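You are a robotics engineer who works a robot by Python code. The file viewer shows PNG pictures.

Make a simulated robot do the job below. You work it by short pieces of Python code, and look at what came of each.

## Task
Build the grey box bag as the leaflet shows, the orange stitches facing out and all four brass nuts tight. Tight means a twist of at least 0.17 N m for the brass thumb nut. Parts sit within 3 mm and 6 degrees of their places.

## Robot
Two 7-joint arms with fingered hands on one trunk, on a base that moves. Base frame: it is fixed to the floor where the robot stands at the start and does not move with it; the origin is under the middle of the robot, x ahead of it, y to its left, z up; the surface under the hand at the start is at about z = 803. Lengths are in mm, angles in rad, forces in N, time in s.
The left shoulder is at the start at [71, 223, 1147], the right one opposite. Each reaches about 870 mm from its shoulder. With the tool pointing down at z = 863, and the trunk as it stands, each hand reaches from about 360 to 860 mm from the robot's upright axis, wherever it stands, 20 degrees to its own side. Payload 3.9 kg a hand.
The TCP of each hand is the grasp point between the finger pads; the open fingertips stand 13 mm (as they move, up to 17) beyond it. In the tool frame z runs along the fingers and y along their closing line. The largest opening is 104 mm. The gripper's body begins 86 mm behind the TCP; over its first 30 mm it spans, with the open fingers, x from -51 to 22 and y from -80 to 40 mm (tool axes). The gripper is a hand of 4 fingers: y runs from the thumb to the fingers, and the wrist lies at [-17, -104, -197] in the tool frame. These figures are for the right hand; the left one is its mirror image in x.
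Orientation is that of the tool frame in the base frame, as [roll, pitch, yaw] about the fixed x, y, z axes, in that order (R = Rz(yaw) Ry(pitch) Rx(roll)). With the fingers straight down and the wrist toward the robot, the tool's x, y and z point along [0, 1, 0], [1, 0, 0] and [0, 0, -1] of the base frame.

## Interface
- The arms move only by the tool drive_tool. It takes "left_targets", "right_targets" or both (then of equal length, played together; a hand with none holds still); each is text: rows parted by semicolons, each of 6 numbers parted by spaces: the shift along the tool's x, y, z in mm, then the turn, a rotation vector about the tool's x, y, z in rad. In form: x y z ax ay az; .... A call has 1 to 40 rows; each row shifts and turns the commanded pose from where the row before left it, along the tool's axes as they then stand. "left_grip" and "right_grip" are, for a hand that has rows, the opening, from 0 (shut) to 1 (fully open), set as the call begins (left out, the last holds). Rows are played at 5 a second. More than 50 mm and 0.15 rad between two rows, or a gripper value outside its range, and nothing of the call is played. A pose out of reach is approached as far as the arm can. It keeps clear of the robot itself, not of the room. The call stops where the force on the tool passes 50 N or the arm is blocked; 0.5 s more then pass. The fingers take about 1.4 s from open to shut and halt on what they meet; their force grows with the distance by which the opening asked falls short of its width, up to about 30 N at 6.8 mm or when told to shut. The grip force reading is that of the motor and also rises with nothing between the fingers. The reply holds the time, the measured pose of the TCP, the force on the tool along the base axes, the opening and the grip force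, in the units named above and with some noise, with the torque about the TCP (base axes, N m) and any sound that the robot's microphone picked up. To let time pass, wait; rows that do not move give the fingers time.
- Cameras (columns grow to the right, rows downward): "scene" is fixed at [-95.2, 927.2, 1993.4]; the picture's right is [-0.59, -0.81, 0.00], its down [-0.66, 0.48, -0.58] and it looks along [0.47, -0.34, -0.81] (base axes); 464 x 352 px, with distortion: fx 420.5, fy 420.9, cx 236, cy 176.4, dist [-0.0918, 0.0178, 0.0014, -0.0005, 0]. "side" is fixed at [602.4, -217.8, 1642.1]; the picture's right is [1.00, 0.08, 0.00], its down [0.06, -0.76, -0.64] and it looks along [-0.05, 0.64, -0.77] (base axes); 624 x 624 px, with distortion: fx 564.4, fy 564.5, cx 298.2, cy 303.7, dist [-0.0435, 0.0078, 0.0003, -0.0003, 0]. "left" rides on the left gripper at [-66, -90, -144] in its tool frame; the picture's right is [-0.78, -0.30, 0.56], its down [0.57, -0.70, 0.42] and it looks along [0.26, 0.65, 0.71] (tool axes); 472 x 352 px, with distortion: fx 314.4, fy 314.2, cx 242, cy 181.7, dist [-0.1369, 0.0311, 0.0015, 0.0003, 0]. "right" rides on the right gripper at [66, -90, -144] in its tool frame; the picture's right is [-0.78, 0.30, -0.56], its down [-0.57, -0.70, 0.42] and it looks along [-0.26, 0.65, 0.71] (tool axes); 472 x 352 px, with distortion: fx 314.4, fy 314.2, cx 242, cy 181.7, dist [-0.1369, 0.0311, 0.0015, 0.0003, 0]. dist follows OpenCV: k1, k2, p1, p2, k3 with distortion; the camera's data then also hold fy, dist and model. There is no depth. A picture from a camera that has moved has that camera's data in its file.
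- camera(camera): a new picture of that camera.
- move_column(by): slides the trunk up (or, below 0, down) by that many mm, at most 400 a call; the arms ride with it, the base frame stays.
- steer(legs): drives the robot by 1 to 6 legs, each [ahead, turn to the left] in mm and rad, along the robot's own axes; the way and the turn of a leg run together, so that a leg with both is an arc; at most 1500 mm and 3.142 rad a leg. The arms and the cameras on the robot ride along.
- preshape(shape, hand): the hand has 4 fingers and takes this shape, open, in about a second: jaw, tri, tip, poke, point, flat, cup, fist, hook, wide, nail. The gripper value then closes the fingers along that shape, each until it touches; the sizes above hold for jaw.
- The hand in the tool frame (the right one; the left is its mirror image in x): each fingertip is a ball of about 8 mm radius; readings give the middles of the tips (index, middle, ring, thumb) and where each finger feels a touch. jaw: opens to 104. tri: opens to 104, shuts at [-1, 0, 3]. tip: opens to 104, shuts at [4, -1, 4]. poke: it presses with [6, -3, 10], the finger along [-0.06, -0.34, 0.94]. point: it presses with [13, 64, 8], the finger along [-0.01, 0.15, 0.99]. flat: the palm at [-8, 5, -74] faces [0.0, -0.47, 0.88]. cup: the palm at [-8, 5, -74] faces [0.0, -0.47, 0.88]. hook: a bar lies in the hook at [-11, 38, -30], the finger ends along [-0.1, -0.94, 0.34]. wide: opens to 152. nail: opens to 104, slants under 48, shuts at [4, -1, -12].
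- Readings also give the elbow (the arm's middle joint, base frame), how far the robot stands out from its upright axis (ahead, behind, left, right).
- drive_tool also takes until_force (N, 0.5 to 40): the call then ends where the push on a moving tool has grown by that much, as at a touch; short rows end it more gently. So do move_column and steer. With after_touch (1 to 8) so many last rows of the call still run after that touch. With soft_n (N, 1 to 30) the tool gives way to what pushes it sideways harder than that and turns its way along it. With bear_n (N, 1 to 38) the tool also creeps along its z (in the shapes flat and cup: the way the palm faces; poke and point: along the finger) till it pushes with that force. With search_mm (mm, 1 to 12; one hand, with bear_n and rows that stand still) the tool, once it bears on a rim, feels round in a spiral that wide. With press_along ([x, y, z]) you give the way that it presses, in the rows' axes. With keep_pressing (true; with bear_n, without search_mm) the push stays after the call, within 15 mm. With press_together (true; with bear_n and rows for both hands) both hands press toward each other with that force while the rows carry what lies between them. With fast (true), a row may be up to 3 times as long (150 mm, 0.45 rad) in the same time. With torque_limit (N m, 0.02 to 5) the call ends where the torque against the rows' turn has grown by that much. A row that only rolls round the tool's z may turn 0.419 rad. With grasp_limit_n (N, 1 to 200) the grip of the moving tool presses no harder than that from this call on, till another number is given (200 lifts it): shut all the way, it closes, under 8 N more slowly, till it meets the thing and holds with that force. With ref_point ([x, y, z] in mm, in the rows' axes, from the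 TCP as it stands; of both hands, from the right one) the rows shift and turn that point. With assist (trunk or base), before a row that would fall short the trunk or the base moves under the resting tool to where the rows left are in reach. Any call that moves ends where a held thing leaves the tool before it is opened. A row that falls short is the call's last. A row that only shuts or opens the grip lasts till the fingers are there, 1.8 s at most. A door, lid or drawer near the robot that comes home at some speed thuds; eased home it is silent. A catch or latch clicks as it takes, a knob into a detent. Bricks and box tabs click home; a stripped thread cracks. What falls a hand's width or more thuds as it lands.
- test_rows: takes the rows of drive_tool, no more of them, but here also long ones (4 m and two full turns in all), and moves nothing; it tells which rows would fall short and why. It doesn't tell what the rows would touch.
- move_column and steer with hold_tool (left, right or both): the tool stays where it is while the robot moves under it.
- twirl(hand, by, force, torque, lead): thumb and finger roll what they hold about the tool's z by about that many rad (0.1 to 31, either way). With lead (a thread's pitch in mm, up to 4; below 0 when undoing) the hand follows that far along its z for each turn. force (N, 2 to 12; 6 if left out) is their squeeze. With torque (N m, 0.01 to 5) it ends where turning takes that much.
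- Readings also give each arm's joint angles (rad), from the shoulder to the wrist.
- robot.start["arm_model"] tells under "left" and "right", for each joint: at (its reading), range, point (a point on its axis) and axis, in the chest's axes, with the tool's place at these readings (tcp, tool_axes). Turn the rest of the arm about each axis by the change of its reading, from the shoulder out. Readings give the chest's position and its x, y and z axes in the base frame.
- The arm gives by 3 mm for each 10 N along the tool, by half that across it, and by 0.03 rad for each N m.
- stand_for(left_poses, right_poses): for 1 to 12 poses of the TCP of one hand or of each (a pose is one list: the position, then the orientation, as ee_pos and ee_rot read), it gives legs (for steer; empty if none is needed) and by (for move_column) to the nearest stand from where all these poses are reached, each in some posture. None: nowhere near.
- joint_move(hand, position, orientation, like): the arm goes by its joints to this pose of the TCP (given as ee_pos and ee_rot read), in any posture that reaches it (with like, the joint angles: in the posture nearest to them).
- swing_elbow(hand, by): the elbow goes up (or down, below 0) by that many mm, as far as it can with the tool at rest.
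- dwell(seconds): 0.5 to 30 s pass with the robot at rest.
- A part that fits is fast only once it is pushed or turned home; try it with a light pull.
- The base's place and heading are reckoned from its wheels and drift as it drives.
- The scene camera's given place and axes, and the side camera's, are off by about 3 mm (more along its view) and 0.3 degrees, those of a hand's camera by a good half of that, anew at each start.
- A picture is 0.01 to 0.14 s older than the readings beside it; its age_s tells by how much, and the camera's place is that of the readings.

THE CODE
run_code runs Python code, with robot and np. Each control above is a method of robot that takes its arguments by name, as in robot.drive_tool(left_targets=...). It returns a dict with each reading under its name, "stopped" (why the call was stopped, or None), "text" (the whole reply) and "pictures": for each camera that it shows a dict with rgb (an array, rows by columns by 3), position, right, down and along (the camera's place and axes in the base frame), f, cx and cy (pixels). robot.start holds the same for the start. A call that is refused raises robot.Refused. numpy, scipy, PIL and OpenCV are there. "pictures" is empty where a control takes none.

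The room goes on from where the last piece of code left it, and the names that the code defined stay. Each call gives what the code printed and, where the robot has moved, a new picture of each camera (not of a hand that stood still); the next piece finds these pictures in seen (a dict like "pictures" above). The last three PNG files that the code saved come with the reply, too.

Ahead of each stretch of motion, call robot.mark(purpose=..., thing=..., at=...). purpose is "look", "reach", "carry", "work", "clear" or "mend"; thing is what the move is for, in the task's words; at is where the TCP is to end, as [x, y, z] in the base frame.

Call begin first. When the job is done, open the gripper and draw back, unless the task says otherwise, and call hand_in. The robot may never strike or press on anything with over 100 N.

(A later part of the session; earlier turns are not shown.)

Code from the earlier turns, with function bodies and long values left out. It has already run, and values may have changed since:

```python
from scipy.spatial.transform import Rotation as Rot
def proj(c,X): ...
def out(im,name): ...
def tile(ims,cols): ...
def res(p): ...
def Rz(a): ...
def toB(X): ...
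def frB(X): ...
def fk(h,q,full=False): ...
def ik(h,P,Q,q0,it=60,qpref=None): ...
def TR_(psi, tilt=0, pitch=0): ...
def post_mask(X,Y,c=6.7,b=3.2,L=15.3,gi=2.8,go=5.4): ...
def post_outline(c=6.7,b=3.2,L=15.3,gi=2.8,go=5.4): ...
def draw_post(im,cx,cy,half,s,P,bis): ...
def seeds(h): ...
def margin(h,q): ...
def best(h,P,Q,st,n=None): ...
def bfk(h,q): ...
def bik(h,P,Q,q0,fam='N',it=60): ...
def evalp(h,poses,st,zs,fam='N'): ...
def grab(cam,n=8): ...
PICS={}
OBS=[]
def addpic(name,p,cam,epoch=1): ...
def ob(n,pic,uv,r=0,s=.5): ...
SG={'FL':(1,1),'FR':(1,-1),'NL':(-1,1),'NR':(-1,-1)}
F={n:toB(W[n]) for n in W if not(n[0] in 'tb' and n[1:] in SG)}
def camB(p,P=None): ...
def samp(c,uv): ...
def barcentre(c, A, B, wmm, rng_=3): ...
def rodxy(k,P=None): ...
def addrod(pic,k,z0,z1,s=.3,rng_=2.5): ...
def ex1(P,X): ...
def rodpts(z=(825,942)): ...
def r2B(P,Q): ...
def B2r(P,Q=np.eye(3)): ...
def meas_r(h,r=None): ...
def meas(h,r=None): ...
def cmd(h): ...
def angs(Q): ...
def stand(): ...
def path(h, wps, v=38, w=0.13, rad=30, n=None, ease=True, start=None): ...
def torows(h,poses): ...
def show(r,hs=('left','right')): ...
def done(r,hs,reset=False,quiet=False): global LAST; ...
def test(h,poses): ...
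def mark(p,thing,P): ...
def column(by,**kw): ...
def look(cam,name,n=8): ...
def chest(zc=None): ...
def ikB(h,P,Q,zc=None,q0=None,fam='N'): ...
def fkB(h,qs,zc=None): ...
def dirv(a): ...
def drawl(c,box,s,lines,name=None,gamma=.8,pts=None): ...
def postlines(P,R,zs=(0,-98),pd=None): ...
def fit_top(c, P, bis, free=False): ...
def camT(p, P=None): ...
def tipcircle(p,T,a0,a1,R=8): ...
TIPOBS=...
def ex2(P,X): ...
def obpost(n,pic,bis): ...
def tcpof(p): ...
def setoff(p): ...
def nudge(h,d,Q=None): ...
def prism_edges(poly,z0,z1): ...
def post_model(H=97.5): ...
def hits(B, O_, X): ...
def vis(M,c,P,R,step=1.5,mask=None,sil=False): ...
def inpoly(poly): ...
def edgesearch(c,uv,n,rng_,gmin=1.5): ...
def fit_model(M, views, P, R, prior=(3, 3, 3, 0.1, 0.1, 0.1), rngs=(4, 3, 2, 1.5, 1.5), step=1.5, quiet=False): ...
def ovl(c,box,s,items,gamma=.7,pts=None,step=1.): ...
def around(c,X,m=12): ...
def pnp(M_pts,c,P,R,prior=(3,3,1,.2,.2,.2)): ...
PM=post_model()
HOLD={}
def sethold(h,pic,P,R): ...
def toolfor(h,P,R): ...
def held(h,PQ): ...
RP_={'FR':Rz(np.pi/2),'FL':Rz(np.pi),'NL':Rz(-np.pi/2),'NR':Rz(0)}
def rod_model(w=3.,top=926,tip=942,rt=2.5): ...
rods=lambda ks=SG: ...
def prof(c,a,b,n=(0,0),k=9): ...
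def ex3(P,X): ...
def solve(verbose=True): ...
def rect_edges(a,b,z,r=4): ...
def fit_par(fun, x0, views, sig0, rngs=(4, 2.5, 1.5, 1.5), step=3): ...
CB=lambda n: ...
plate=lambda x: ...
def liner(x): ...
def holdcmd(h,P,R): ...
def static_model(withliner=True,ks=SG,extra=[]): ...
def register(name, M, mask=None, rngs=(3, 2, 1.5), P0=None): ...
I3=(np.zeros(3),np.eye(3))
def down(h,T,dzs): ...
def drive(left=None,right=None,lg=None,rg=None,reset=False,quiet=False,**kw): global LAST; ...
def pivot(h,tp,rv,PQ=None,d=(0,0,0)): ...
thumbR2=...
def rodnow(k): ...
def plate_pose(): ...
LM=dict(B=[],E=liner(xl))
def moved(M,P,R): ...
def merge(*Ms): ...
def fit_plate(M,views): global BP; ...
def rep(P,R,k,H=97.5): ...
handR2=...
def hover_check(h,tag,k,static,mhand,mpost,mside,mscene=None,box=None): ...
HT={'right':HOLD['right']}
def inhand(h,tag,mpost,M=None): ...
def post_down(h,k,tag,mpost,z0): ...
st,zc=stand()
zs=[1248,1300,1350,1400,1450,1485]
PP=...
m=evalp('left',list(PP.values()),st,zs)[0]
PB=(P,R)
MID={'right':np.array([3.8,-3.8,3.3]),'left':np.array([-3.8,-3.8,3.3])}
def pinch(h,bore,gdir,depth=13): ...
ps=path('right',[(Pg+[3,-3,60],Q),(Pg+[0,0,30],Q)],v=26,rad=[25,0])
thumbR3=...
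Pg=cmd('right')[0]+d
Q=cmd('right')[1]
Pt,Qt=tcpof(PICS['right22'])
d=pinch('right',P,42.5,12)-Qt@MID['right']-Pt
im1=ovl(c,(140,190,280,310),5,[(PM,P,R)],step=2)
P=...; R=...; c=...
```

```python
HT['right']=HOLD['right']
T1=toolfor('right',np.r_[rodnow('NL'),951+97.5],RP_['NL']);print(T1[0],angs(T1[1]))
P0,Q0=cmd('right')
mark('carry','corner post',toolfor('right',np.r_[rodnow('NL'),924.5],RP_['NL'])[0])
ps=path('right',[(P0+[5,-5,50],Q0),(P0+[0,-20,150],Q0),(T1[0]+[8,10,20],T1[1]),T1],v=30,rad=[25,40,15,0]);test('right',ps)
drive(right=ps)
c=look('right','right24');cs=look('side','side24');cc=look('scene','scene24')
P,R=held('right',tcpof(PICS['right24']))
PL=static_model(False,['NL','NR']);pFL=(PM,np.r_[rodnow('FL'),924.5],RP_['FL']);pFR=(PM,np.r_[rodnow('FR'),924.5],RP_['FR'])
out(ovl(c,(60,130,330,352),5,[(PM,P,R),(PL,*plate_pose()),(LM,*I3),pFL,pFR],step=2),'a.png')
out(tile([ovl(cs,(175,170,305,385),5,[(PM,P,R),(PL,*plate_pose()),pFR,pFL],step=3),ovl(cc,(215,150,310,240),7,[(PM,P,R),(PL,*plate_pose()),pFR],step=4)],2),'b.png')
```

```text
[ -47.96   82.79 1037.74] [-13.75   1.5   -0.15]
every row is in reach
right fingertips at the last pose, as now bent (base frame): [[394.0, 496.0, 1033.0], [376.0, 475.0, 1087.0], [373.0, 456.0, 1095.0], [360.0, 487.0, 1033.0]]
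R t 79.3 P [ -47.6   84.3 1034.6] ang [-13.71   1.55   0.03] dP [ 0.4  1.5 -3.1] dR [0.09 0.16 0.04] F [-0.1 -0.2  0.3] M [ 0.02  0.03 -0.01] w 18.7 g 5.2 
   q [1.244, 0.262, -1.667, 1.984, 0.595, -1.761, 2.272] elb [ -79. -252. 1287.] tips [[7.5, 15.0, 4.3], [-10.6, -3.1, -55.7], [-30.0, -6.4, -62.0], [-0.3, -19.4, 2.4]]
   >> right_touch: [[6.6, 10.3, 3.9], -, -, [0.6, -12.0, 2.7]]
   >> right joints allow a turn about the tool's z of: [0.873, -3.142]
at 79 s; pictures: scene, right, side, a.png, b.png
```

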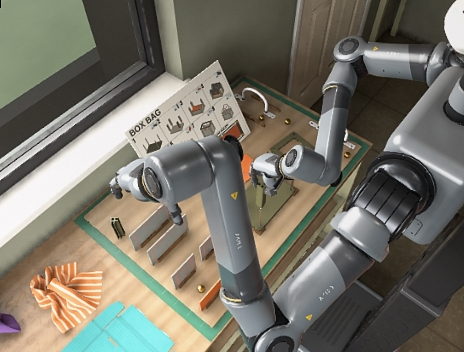

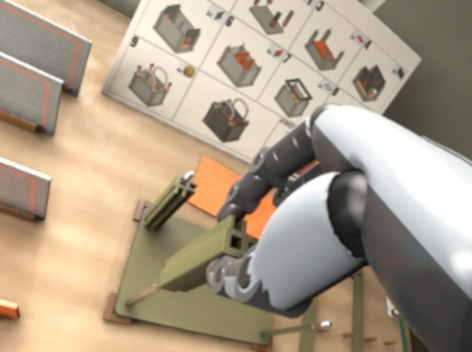

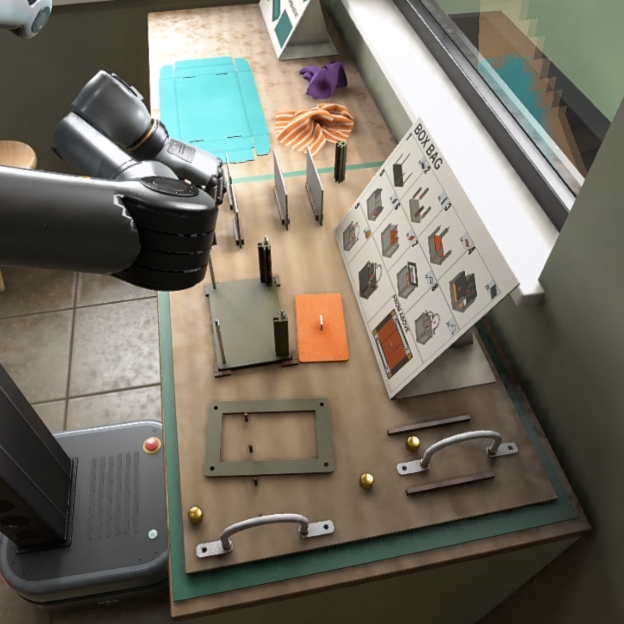

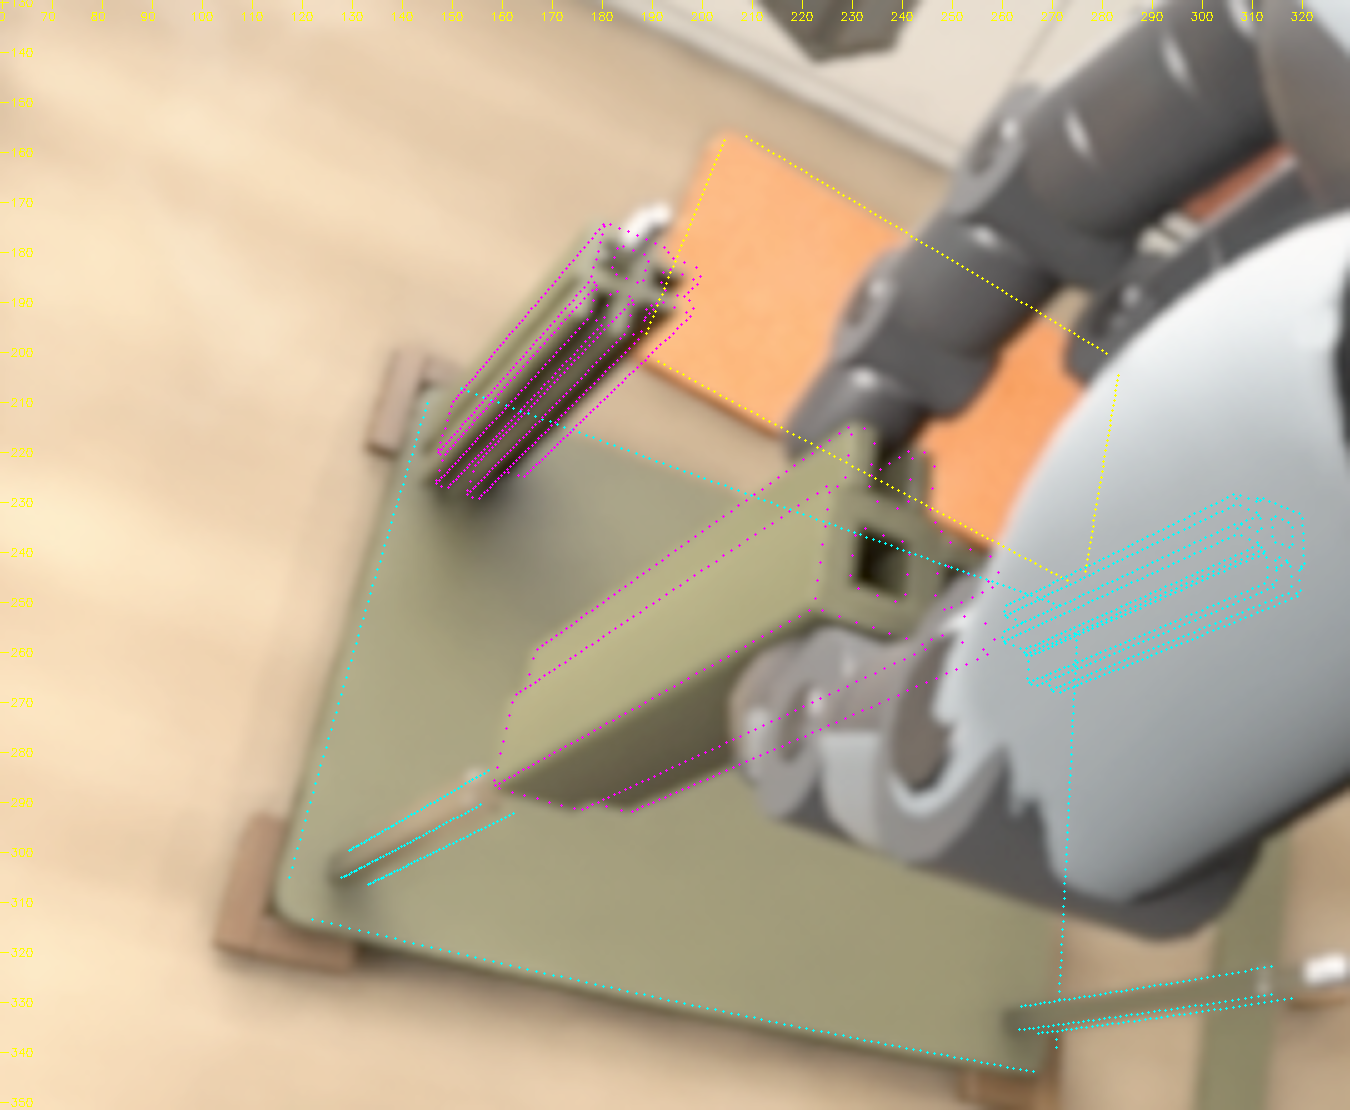

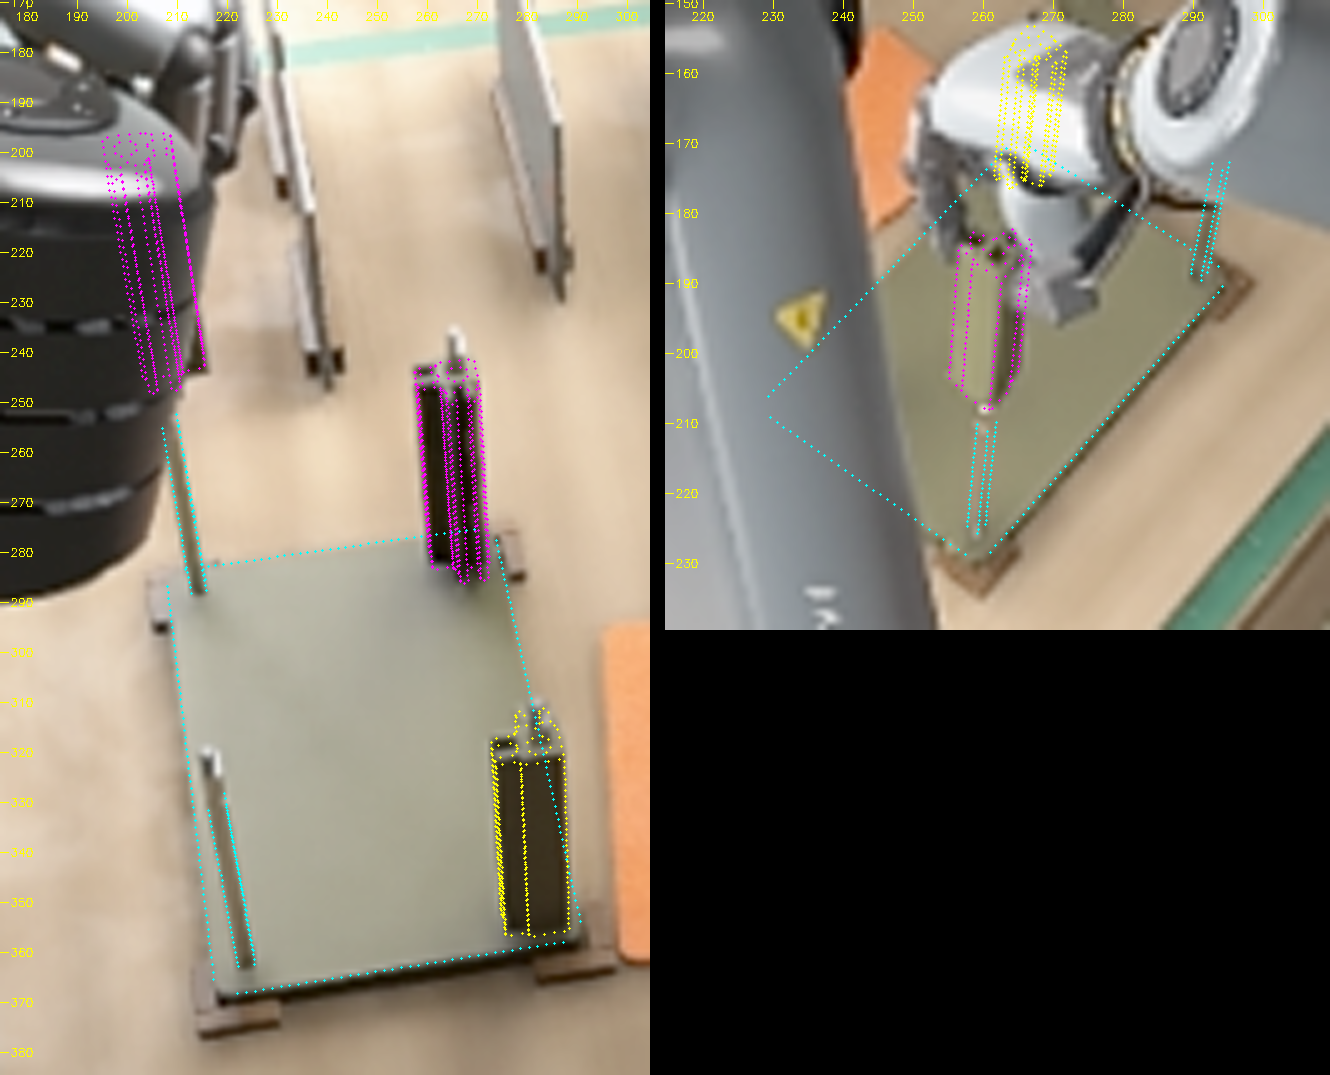

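```python
def prismM(P,R):
    M=post_model();E=[(R@a+P,R@b+P) for a,b in M['E']];B=[]
    for lo,hi in M['B']:
        a,b=R@lo+P,R@hi+P;B.append((np.minimum(a,b),np.maximum(a,b)))
    return dict(B=np.array(B),E=E)
def bagM(done_):
    return merge(static_model(False,[k for k in SG if k not in done_]),*[prismM(np.r_[rodxy(k),924.5],RP_[k]) for k in done_])
cs=CB('side24');cc=CB('scene24')
BM=bagM(['FL','FR'])
fit_plate(BM,[(cs,lambda uv,X:(uv[:,0]>212)|(uv[:,1]>270),False,1),(cc,lambda uv,X:(uv[:,0]>250)&(uv[:,1]>197)&~((uv[:,0]<270)&(uv[:,1]<210)),False,.5)])
handR3=inpoly([(154,288),(164,256),(213,222),(228,180),(270,130),(330,95),(472,130),(472,352),(335,352),(320,310),(290,322),(240,308),(205,290),(186,297)])
STAT=merge(moved(BM,*plate_pose()),LM)
c=register('right24',STAT,lambda uv,X:~handR3(uv),rngs=(4,3,2,1.5))
P,R=held('right',tcpof(PICS['right24']));rep(P,R,'NL')
mpB=lambda uv,X:~thumbR2(uv)
msB=lambda uv,X:(X[:,2]<-80)&(uv[:,0]>213.5)
mcB=lambda uv,X:(X[:,2]<-35)
P,R=fit_model(PM,[(c,mpB,False,1),(cs,msB,True,2),(cc,mcB,True,1)],P,R,rngs=(3,2,1.5,1.5),prior=(1,1,1,.03,.03,.05));rep(P,R,'NL')
bx=[P,np.r_[rodnow('NL'),880]]
out(tile([ovl(c,(105,205,255,325),5,[(PM,P,R),(STAT,*I3)],step=2),ovl(cs,(200,230,228,270),14,[(PM,P,R),(STAT,*I3)],step=3),ovl(cc,around(cc,bx,10),13,[(PM,P,R),(STAT,*I3)],step=3)],2),'a.png')
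```

```text
fit dx [-0.3   0.28 -0.  ] drot [-0.   -0.    0.18] med [0.25, 0.32] sd [0.09 0.3  0.01 0.   0.   0.05]
BP [-1.27  1.24  0.22]
reg right24 [-0.28 -2.85 -0.74  0.07 -0.23  0.05] n 669 med 0.32
top [ -53.13   87.92 1044.54] bottom [-53.05  88.16 947.04] off rod [ 1.31 -0.64] rot err [ 0.14 -0.05  0.07]
fit dx [ 0.72 -0.65 -0.72] drot [0.53 0.32 0.97] med [0.17, 0.32, 0.31] sd [0.33 0.31 0.54 0.19 0.19 0.34]
top [ -52.41   87.28 1043.83] bottom [-52.89  88.42 946.34] off rod [ 1.47 -0.38] rot err [0.67 0.28 1.04]
at 79 s; pictures: a.png
```

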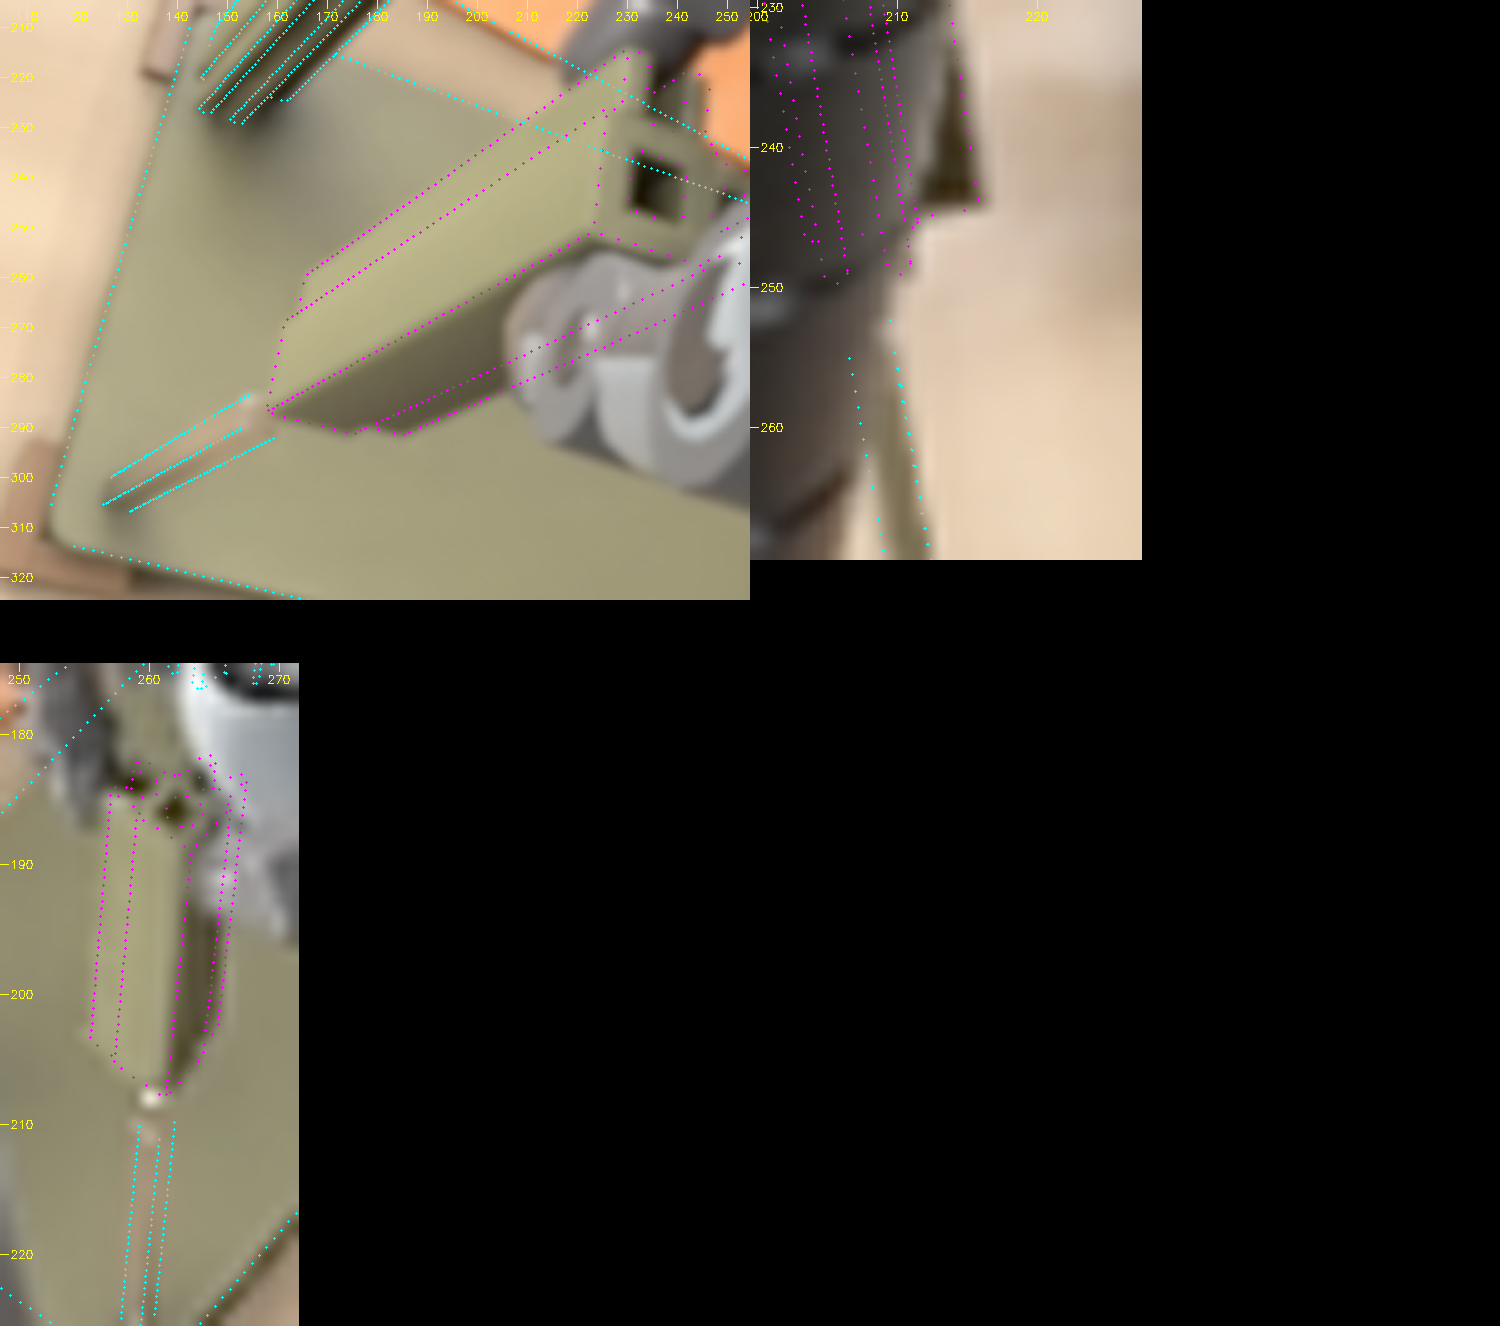

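```python
def post_down(h,k,tag,mpost,z0,dxy=(0,0)):
    T=toolfor(h,np.r_[rodnow(k)+dxy,z0+97.5],RP_[k])
    r=drive(**{h:down(h,T,[0,1,3,5,8,12,16,21,26,31])},until_force=3)
    d,a=inhand(h,tag,mpost)
    if r['stopped'] or np.abs(a[:2]).max()>2.5 or np.abs(d).max()>2.5: print('CHECK');return False
    n=z0-31-827
    r=drive(**{h:down(h,cmd(h),list(np.arange(5,n-3,5))+[n-2,n,n+1.5,n+3,n+4.5])},until_force=6)
    rep(*held(h,cmd(h)),k);return held(h,cmd(h))[0][2]<927.5
sethold('right','right24',P,R);HT['right']=HOLD['right'];holdcmd('right',P,R)
if post_down('right','NL','25',mpB,946.5,(.3,0)):
    mark('clear','corner post',cmd('right')[0]+[0,0,60])
    drive(right=[cmd('right')],rg=.31)
```

```text
hold [ 4.15 -6.19 -9.95] [179.16   0.87 165.28]
R t 81.7 P [ -50.4   87.3 1005.7] ang [-14.98   0.92  -0.78] dP [-0.7  3.1 -1.3] dR [-0.05 -0.19 -0.2 ] F [ 0.2  0.4 -0.7] M [-0.02  0.01  0.02] w 18.5 g 4.9 
   q [1.208, 0.213, -1.721, 1.911, 0.557, -1.749, 2.304] elb [ -87. -240. 1271.] tips [[7.5, 15.0, 4.3], [-10.6, -3.1, -55.7], [-30.0, -6.4, -62.0], [-0.3, -19.4, 2.4]]
   >> right_touch: [[8.0, 9.7, 4.1], -, -, [0.3, -11.2, 3.1]]
   >> right joints allow a turn about the tool's z of: [0.873, -3.316]
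in hand: shift [ 0.08 -0.16 -0.  ] turn [0.18 0.11 0.05]
R t 86.3 P [-48.5  85.7 914.3] ang [-14.99   0.97  -0.78] dP [1.1 1.6 0.3] dR [ 0.01 -0.21 -0.2 ] F [ 1.5 -1.4  3.5] M [ 0.04 -0.    0.02] w 18.5 g 5.0 
   q [1.114, 0.122, -1.883, 1.676, 0.459, -1.578, 2.358] elb [-106. -230. 1239.] tips [[7.5, 15.0, 4.3], [-10.4, -2.5, -56.0], [-30.4, -5.1, -63.8], [0.0, -18.3, 2.7]]
   >> right_touch: [[6.8, 10.0, 4.1], -, -, [1.9, -12.9, 3.6]]
   >> right joints allow a turn about the tool's z of: [1.047, -3.665]
top [-54.06  88.81 920.  ] bottom [-54.06  88.81 822.5 ] off rod [0.3 0. ] rot err [ 0. -0.  0.]
R t 88.7 P [-48.3  85.8 914.5] ang [-14.98   0.92  -0.78] dP [1.3 1.6 0.5] dR [-0.05 -0.19 -0.2 ] F [-0.7  0.1  0.5] M [-0.02  0.01 -0.02] w 30.7 g 0.0 
   q [1.114, 0.124, -1.881, 1.679, 0.459, -1.578, 2.356] elb [-103. -228. 1241.] tips [[9.0, 22.9, 5.0], [-10.7, -3.1, -46.3], [-29.9, -6.9, -54.1], [0.3, -24.6, 3.1]]
   >> left_mean force: [0.06, -0.14, 0.07]
   >> right_mean force: [0.11, -0.46, 0.49]
   >> right joints allow a turn about the tool's z of: [1.047, -3.665]
at 89 s; pictures: scene, right, side
```

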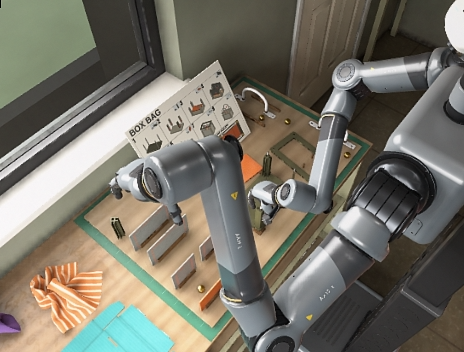

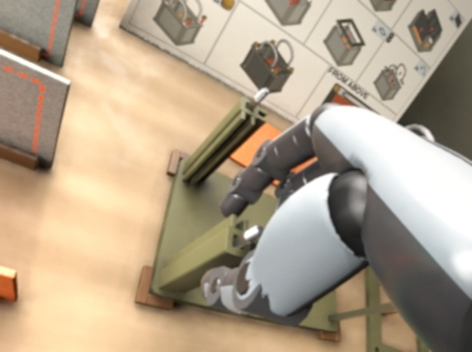

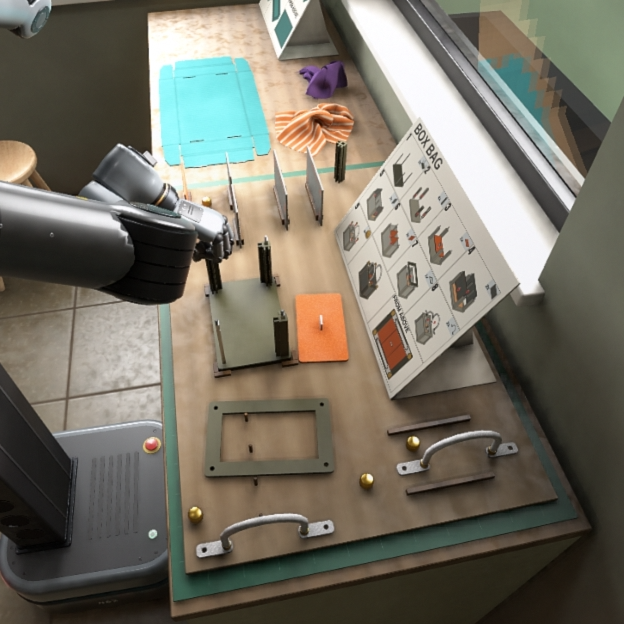

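```python
mark('reach','corner post',F['pA'])
done(robot.preshape(shape='tip',hand='left'),['left'],quiet=True)
QA=TR_(43.5+13.5,-2);PgA=pinch('left',F['pA'],223.5,12)-QA@MID['left'];print(PgA)
P0,Q0=cmd('right')
pr=path('right',[(P0+[0,0,85],Q0),((-50,-150,1040),TR_(35)),((-55,-335,1035),TR_(70))],v=34,rad=[30,60,0])
pl=path('left',[(PgA+[-35,0,150],QA),(PgA+[0,0,32],QA)],v=36,rad=[50,0],n=len(pr))
test('right',pr);test('left',pl+[(PgA,QA)])
drive(left=pl,right=pr,lg=.36)
c=look('left','left26');setoff(PICS['left26'])
out(ovl(c,(180,150,400,352),5,[(PM,F['pA'],Rz(np.radians(133.5)))],step=2),'a.png')
```

```text
[266.07 390.73 904.81]
every row is in reach
right fingertips at the last pose, as now bent (base frame): [[476.0, 107.0, 1029.0], [494.0, 79.0, 1080.0], [513.0, 74.0, 1088.0], [481.0, 58.0, 1031.0]]
every row is in reach
left fingertips at the last pose, as now bent (base frame): [[628.0, 918.0, 903.0], [586.0, 867.0, 950.0], [567.0, 869.0, 955.0], [581.0, 809.0, 904.0]]
L t 94.0 P [267.8 390.5 938.9] ang [56.88 -2.18 -0.03] dP [ 1.7 -0.3  2.1] dR [-0.07 -0.17 -0.12] F [-0.1  0.5 -0.2] M [-0.03  0.01  0.  ] w 36.6 g 0.0 
   q [0.672, 0.609, -0.634, 0.873, 0.248, -1.096, 1.449] elb [-152.  307. 1206.] tips [[-9.0, 24.5, 4.3], [11.4, -3.4, -46.0], [30.0, -6.7, -52.9], [0.3, -27.2, 2.8]]
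R t 94.0 P [ -56.5 -332.1 1035.5] ang [70.17 -0.23 -0.21] dP [-1.5  2.9  0.5] dR [ 0.12 -0.29  0.17] F [ 1.1 -0.4  0.4] M [-0.01 -0.02  0.02] w 30.8 g 0.0 
   q [1.742, 1.813, -2.306, 2.264, 2.201, -0.469, -1.15] elb [-314. -532. 1473.] tips [[9.0, 22.9, 5.0], [-10.7, -3.1, -46.3], [-30.7, -6.9, -53.3], [0.3, -24.6, 3.1]]
   >> left joints allow a turn about the tool's z of: [1.047, -0.349]
   >> right joints allow a turn about the tool's z of: [0.175, -3.316]
left tcp [267.   388.39 940.03] [56.99 -2.24 -0.06] off [ 0.93 -2.34  3.21] ee [ 1.71 -0.27  2.09]
at 94 s; pictures: scene, right, left, side, a.png
```

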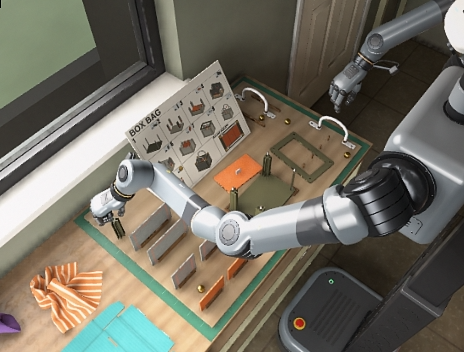

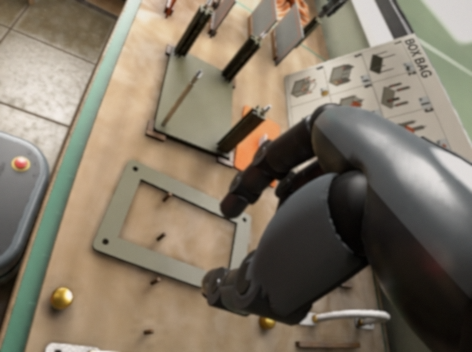

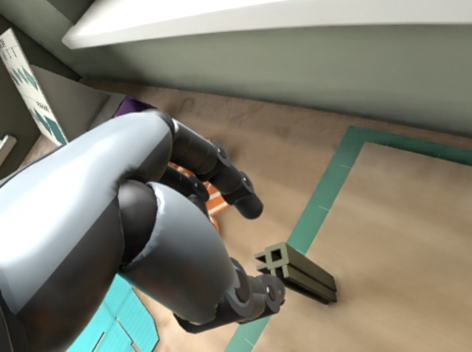

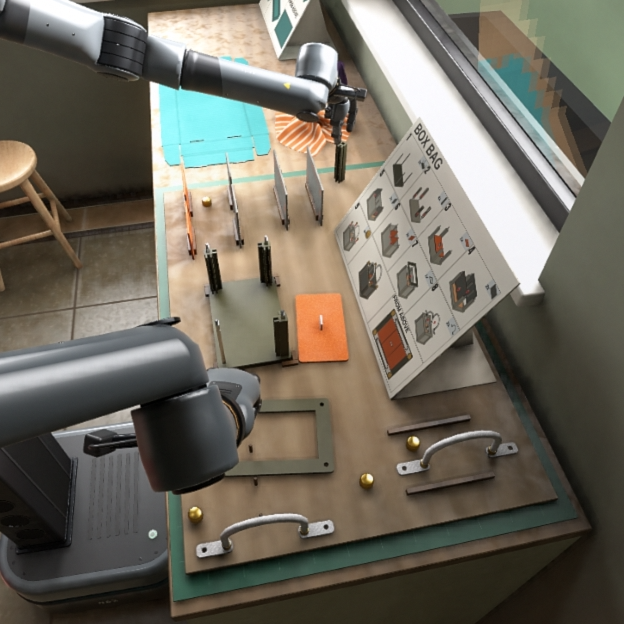

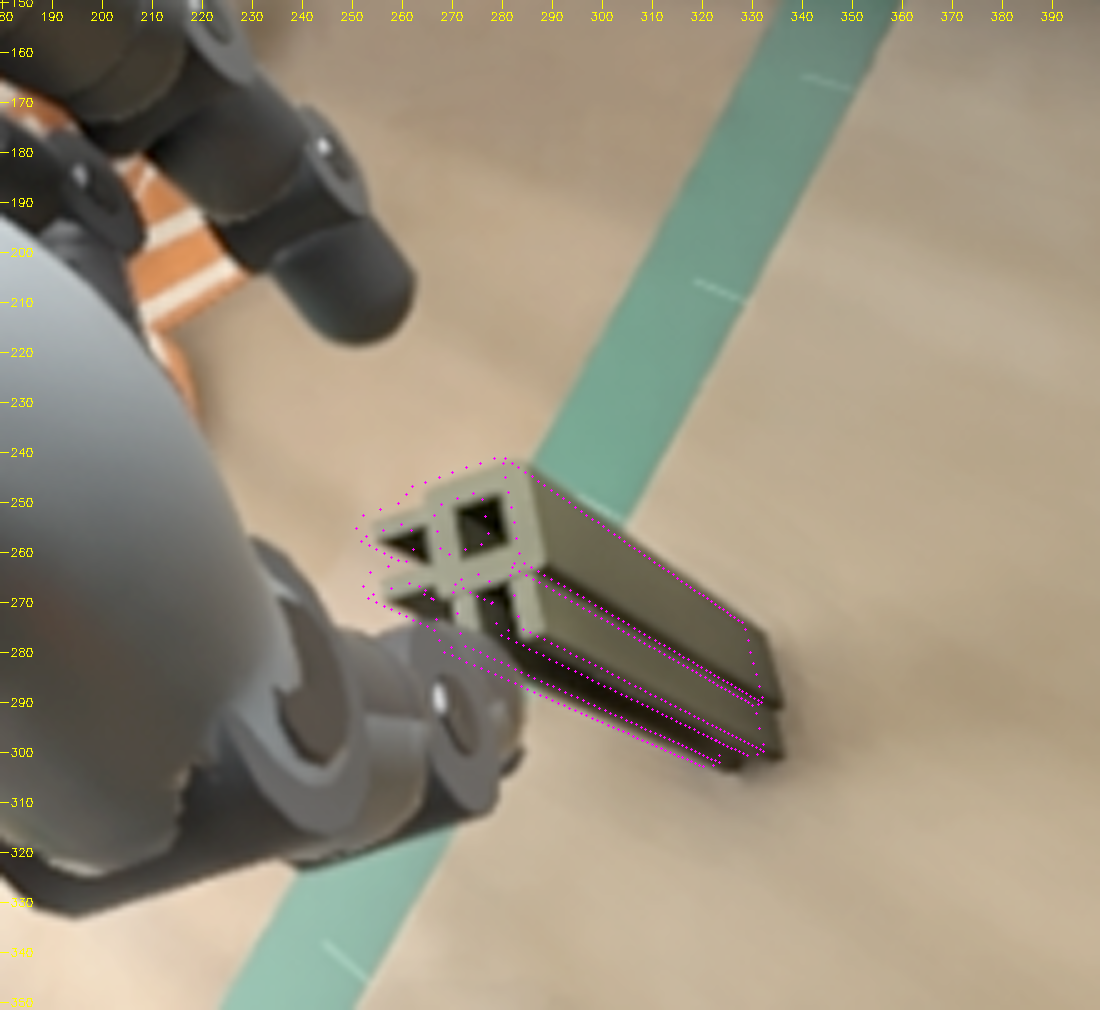

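```python
thumbL3=inpoly([(288,290),(283,277),(268,271),(252,273),(240,256),(226,245),(218,215),(195,185),(0,130),(0,352),(285,330)])
thumbL2=inpoly([(280,275),(274,262),(256,256),(238,257),(228,246),(220,215),(195,185),(0,130),(0,352),(280,320)])
c=CB('left26')
P,R=fit_model(PM,[(c,lambda uv,X:~thumbL3(uv),False,1)],F['pA']+[1,-1,0],Rz(np.radians(133.5)),prior=(3,3,.1,.002,.002,.05),rngs=(4,3,2,1.5,1.5));print(P,np.degrees(Rot.from_matrix(R).as_euler('xyz')))
OBS.append(('pA','left26',proj(c,P),.3))
tc=tipcircle(PICS['left26'],np.array([-9,24.5,4.3]),-30,130);print(tc)
TIPOBS.append(('left26',[-9,24.5,4.3],(250.6,206.8)))
cr=look('right','right26')
for n in('rim_fl','rim_nl','rim_nr'):
    uv=proj(cr,F[n]);ob(n,'right26',uv,4);print(n,uv,OBS[-1][2])
print(proj(cr,F['n4']))
solve()
c=CB('left26');P,R=fit_model(PM,[(c,lambda uv,X:~thumbL3(uv),False,1)],F['pA'],R,prior=(3,3,.1,.002,.002,.05),rngs=(2,1.5,1.5));g=np.degrees(Rot.from_matrix(R).as_euler('xyz'))[2]+90
Pt,Qt=tcpof(PICS['left26']);d=pinch('left',P,g,12)-Qt@MID['left']-Pt;print(P,g,d)
Pg=cmd('left')[0]+d;Q=cmd('left')[1]
drive(left=path('left',[(Pg+[0,0,18],Q),(Pg,Q)],v=12,rad=6))
c=look('left','left27')
P,R=fit_model(PM,[(c,lambda uv,X:~thumbL3(uv),False,1)],F['pA'],R,prior=(2,2,.3,.002,.002,.05),rngs=(4,3,2,1.5,1.5));Pt,Qt=tcpof(PICS['left27'])
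d=pinch('left',P,g,12)-Qt@MID['left']-Pt;print(P,d,'tool',d@Qt)
out(ovl(c,(200,190,340,310),6,[(PM,P,R)],step=2),'a.png')
```

```text
fit dx [-0.1  -1.76  0.  ] drot [-0.61  0.02  0.22] med [0.29] sd [0.07 0.16 0.05 0.22 0.06 0.37]
[270.14 384.51 913.65] [  0.43   0.43 133.72]
(array([250.29, 206.23]), np.float64(12.871577109906486), array([250.81, 207.19,  11.74]), np.float64(0.09696518424421452))
rim_fl [245.8  216.96] [244.04 219.36]
rim_nl [137.09 165.67] [134.94 168.4 ]
rim_nr [107.35 237.84] [105.03 241.19]
[ 63.84 293.82]
rms 0.41 ab [52.77 87.76] zb [827.07] G1 [447.34 418.55  15.55] sd [0.7  0.83 0.13]
scene [ 0.73  0.01  1.42 -0.    0.07 -0.23] [2.56 2.51 2.26 0.1  0.11 0.14]
side [-0.97 -1.28 -2.15 -0.08 -0.    0.17] [1.88 1.67 1.41 0.09 0.11 0.1 ]
left [-0.76 -0.27 -0.16 -0.13 -0.05  0.  ] [0.59 0.58 1.13 0.12 0.12 0.11]
right [ 0.95  1.33 -0.24 -0.09  0.19  0.16] [0.62 0.59 1.03 0.1  0.12 0.1 ]
fit dx [ 0.02 -0.17  0.  ] drot [-0.01  0.02 -0.21] med [0.28] sd [0.07 0.15 0.05 0.07 0.06 0.36]
[269.47 386.67 913.54] 223.51056070564982 [ -0.08   0.55 -36.51]
L t 95.2 P [267.9 391.  900.9] ang [56.88 -2.18 -0.03] dP [ 2.  -0.4  0.6] dR [-0.07 -0.17 -0.12] F [-0.7  0.2  0.2] M [ 0.02  0.   -0.03] w 36.6 g 0.0 
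   q [0.714, 0.531, -0.679, 0.67, 0.234, -0.965, 1.473] elb [-141.  283. 1204.] tips [[-9.0, 24.5, 4.3], [11.4, -3.4, -46.0], [30.0, -6.7, -52.9], [0.3, -27.2, 2.8]]
   >> left joints allow a turn about the tool's z of: [0.873, -0.175]
fit dx [ 0.41 -2.96 -0.01] drot [0.26 0.12 0.75] med [0.34] sd [0.09 0.2  0.15 0.22 0.09 0.41]
[269.86 383.87 913.53] [-0.07 -2.01  3.83] tool [-1.18 -1.72 -3.79]
at 95 s; pictures: scene, left, side, a.png
```

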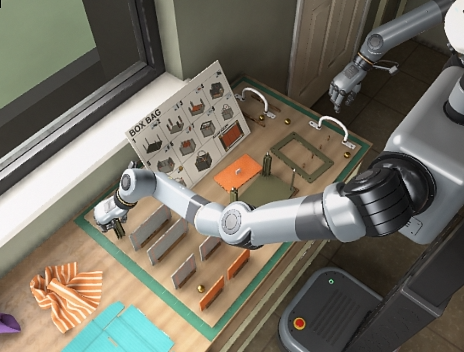

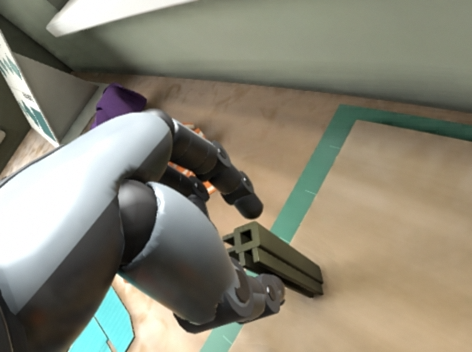

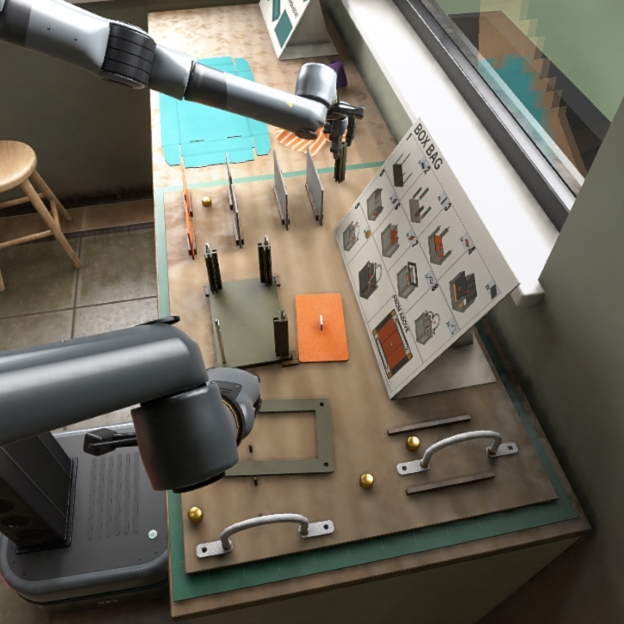

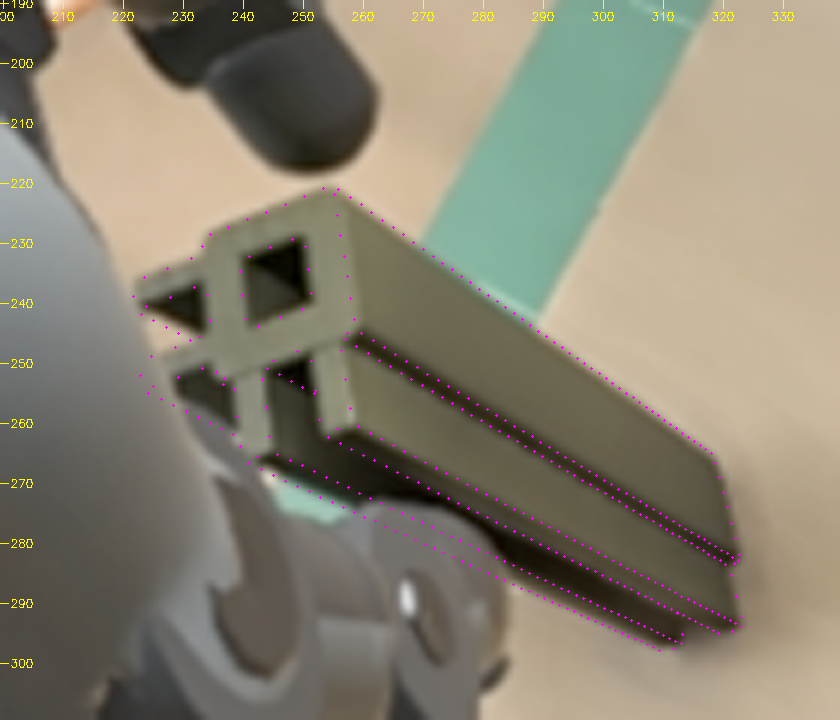

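```python
drive(left=[cmd('left')],lg=0,grasp_limit_n=5)
c=look('left','left28');cs=look('side','side28')
mpA=lambda uv,X:~thumbL2(uv)
P,R=fit_model(PM,[(c,mpA,False,1),(cs,lambda uv,X:X[:,2]<-35,True,1)],P,R,prior=(2,2,1,.04,.04,.08),rngs=(5,4,3,2,1.5,1.5));print(P,np.degrees(Rot.from_matrix(R).as_euler('xyz')),P+R@[0,0,-97.5])
sethold('left','left28',P,R)
out(tile([ovl(c,(200,190,340,310),6,[(PM,P,R)],step=2),ovl(cs,(325,130,360,190),11,[(PM,P,R)],step=3)],2)[:,:1300],'a.png')
```

```text
L t 96.5 P [268.1 391.  901.1] ang [57.   -2.18 -0.03] dP [ 2.2 -0.4  0.8] dR [-0.07 -0.17 -0.01] F [-0.3 -0.8  0.3] M [ 0.03 -0.01  0.  ] w 20.5 g 5.0 
   q [0.714, 0.531, -0.679, 0.672, 0.234, -0.967, 1.473] elb [-141.  283. 1204.] tips [[-7.8, 17.4, 3.7], [10.4, -2.7, -48.0], [29.9, -6.5, -56.2], [-0.2, -17.6, 2.8]]
   >> left_mean force: [0.01, 0.08, 0.14]
   >> left_touch: [[-7.1, 11.4, 4.0], -, -, [-1.4, -11.6, 2.8]]
   >> right_mean force: [-0.12, 0.05, 0.07]
   >> left joints allow a turn about the tool's z of: [0.873, -0.175]
fit dx [ 2.23 -1.33  0.06] drot [ 0.04  1.09 -6.48] med [0.24, 0.82] sd [0.1  0.42 0.49 0.31 0.11 0.48]
[272.08 382.54 913.59] [  1.15  -0.6  127.77] [269.91 382.14 816.12]
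hold [ -8.39  -2.88 -12.12] [-178.1     2.56   19.09]
at 97 s; pictures: scene, left, side, a.png
```

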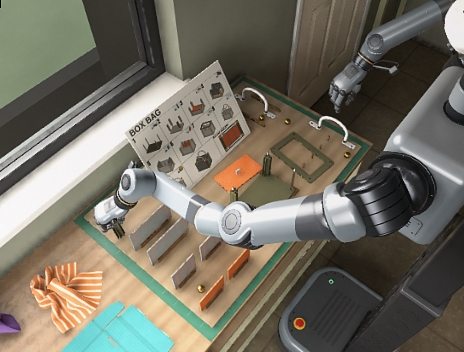

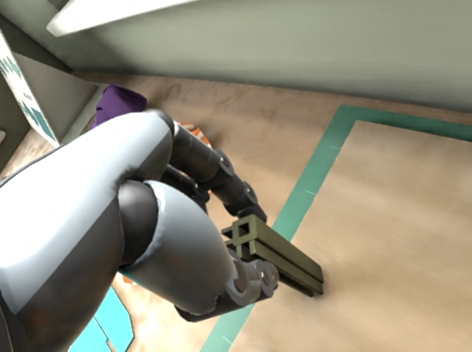

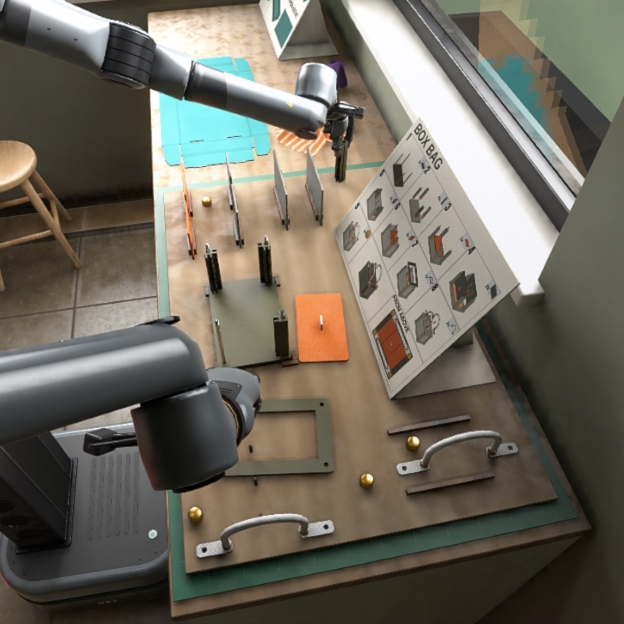

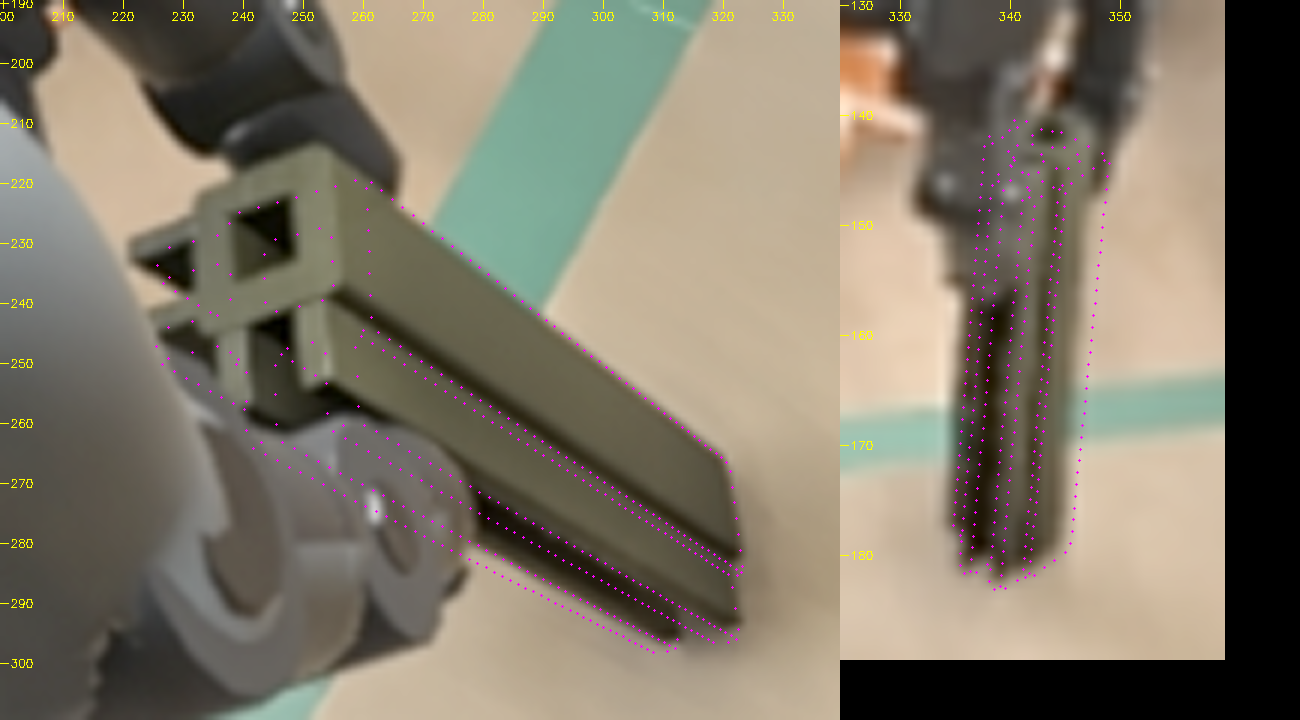

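```python
P,R=pnp([(c,(0,0,0),(243.3,229)),(c,(-7.1,-7.1,0),(253.2,213.3)),(c,(-7.1,7.1,0),(256,237)),(c,(-7.1,-7.1,-97.5),(321,266)),(c,(-5.45,15,-97.5),(323,294)),(c,(15,-5.45,0),(221.5,229.3))],c,np.r_[270,388,913.5],Rz(np.radians(133.5)),(5,5,.5,.1,.1,.1))
P,R=fit_model(PM,[(c,mpA,False,1)],P,R,prior=(1,1,.3,.03,.03,.05),rngs=(2,1.5,1.5));print(P,np.degrees(Rot.from_matrix(R).as_euler('xyz')),P+R@[0,0,-97.5])
sethold('left','left28',P,R);HT['left']=HOLD['left']
im1=ovl(c,(200,190,340,310),4,[(PM,P,R)],step=2)
T1=toolfor('left',np.r_[rodnow('NR'),952+97.5],RP_['NR']);print(T1[0],angs(T1[1]))
P0,Q0=cmd('left')
mark('carry','corner post',toolfor('left',np.r_[rodnow('NR'),924.5],RP_['NR'])[0])
ps=path('left',[(P0+[-3,0,70],Q0),((215,350,1075),TR_(40)),((80,120,1085),TR_(-25)),(T1[0]+[12,20,28],T1[1]),T1],v=36,rad=[30,50,80,20,0]);print(len(ps));test('left',ps)
drive(left=ps)
c=look('left','left29');cs=look('side','side29');cr=look('right','right29')
P,R=held('left',tcpof(PICS['left29']));BM=bagM(['FL','FR','NL']);STAT=merge(moved(BM,*plate_pose()),LM)
out(ovl(c,(170,130,440,352),5,[(PM,P,R),(STAT,*I3)],step=2),'a.png')
out(tile([ovl(cs,(185,225,305,385),5,[(PM,P,R),(STAT,*I3)],step=3),ovl(cr,(135,0,265,170),5,[(PM,P,R),(STAT,*I3)],step=3)],2),'b.png');out(im1,'c.png')
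```

```text
fit dx [-0.19  0.    0.01] drot [ 0.46 -0.23  0.83] med [0.32] sd [0.1  0.19 0.15 0.23 0.11 0.42]
[272.86 387.77 913.48] [  2.8    1.08 133.14] [270.65 383.18 816.11]
hold [ -6.18   1.93 -12.09] [-176.65    0.94   13.7 ]
[ -48.36  -84.11 1037.15] [-76.28  -1.71  -3.03]
24
every row is in reach
left fingertips at the last pose, as now bent (base frame): [[424.0, 305.0, 1034.0], [431.0, 335.0, 1084.0], [446.0, 348.0, 1091.0], [414.0, 340.0, 1033.0]]
L t 101.8 P [ -49.1  -85.4 1036.9] ang [-76.72  -1.43  -2.9 ] dP [-0.8 -1.3 -0.3] dR [ 0.2  -0.23 -0.42] F [ 0.  -0.2  0.5] M [0.   0.01 0.01] w 18.3 g 5.0 
   q [0.504, 0.745, -1.023, 2.258, 0.817, -1.044, 0.047] elb [-202.  346. 1190.] tips [[-7.8, 17.4, 3.7], [11.1, -2.8, -56.4], [29.4, -5.5, -61.5], [-0.4, -17.4, 3.0]]
   >> left_touch: [[-7.0, 11.2, 3.0], -, -, [-2.7, -11.4, 2.7]]
   >> left joints allow a turn about the tool's z of: [3.491, -1.92]
at 102 s; pictures: scene, left, side, a.png, b.png, c.png
```

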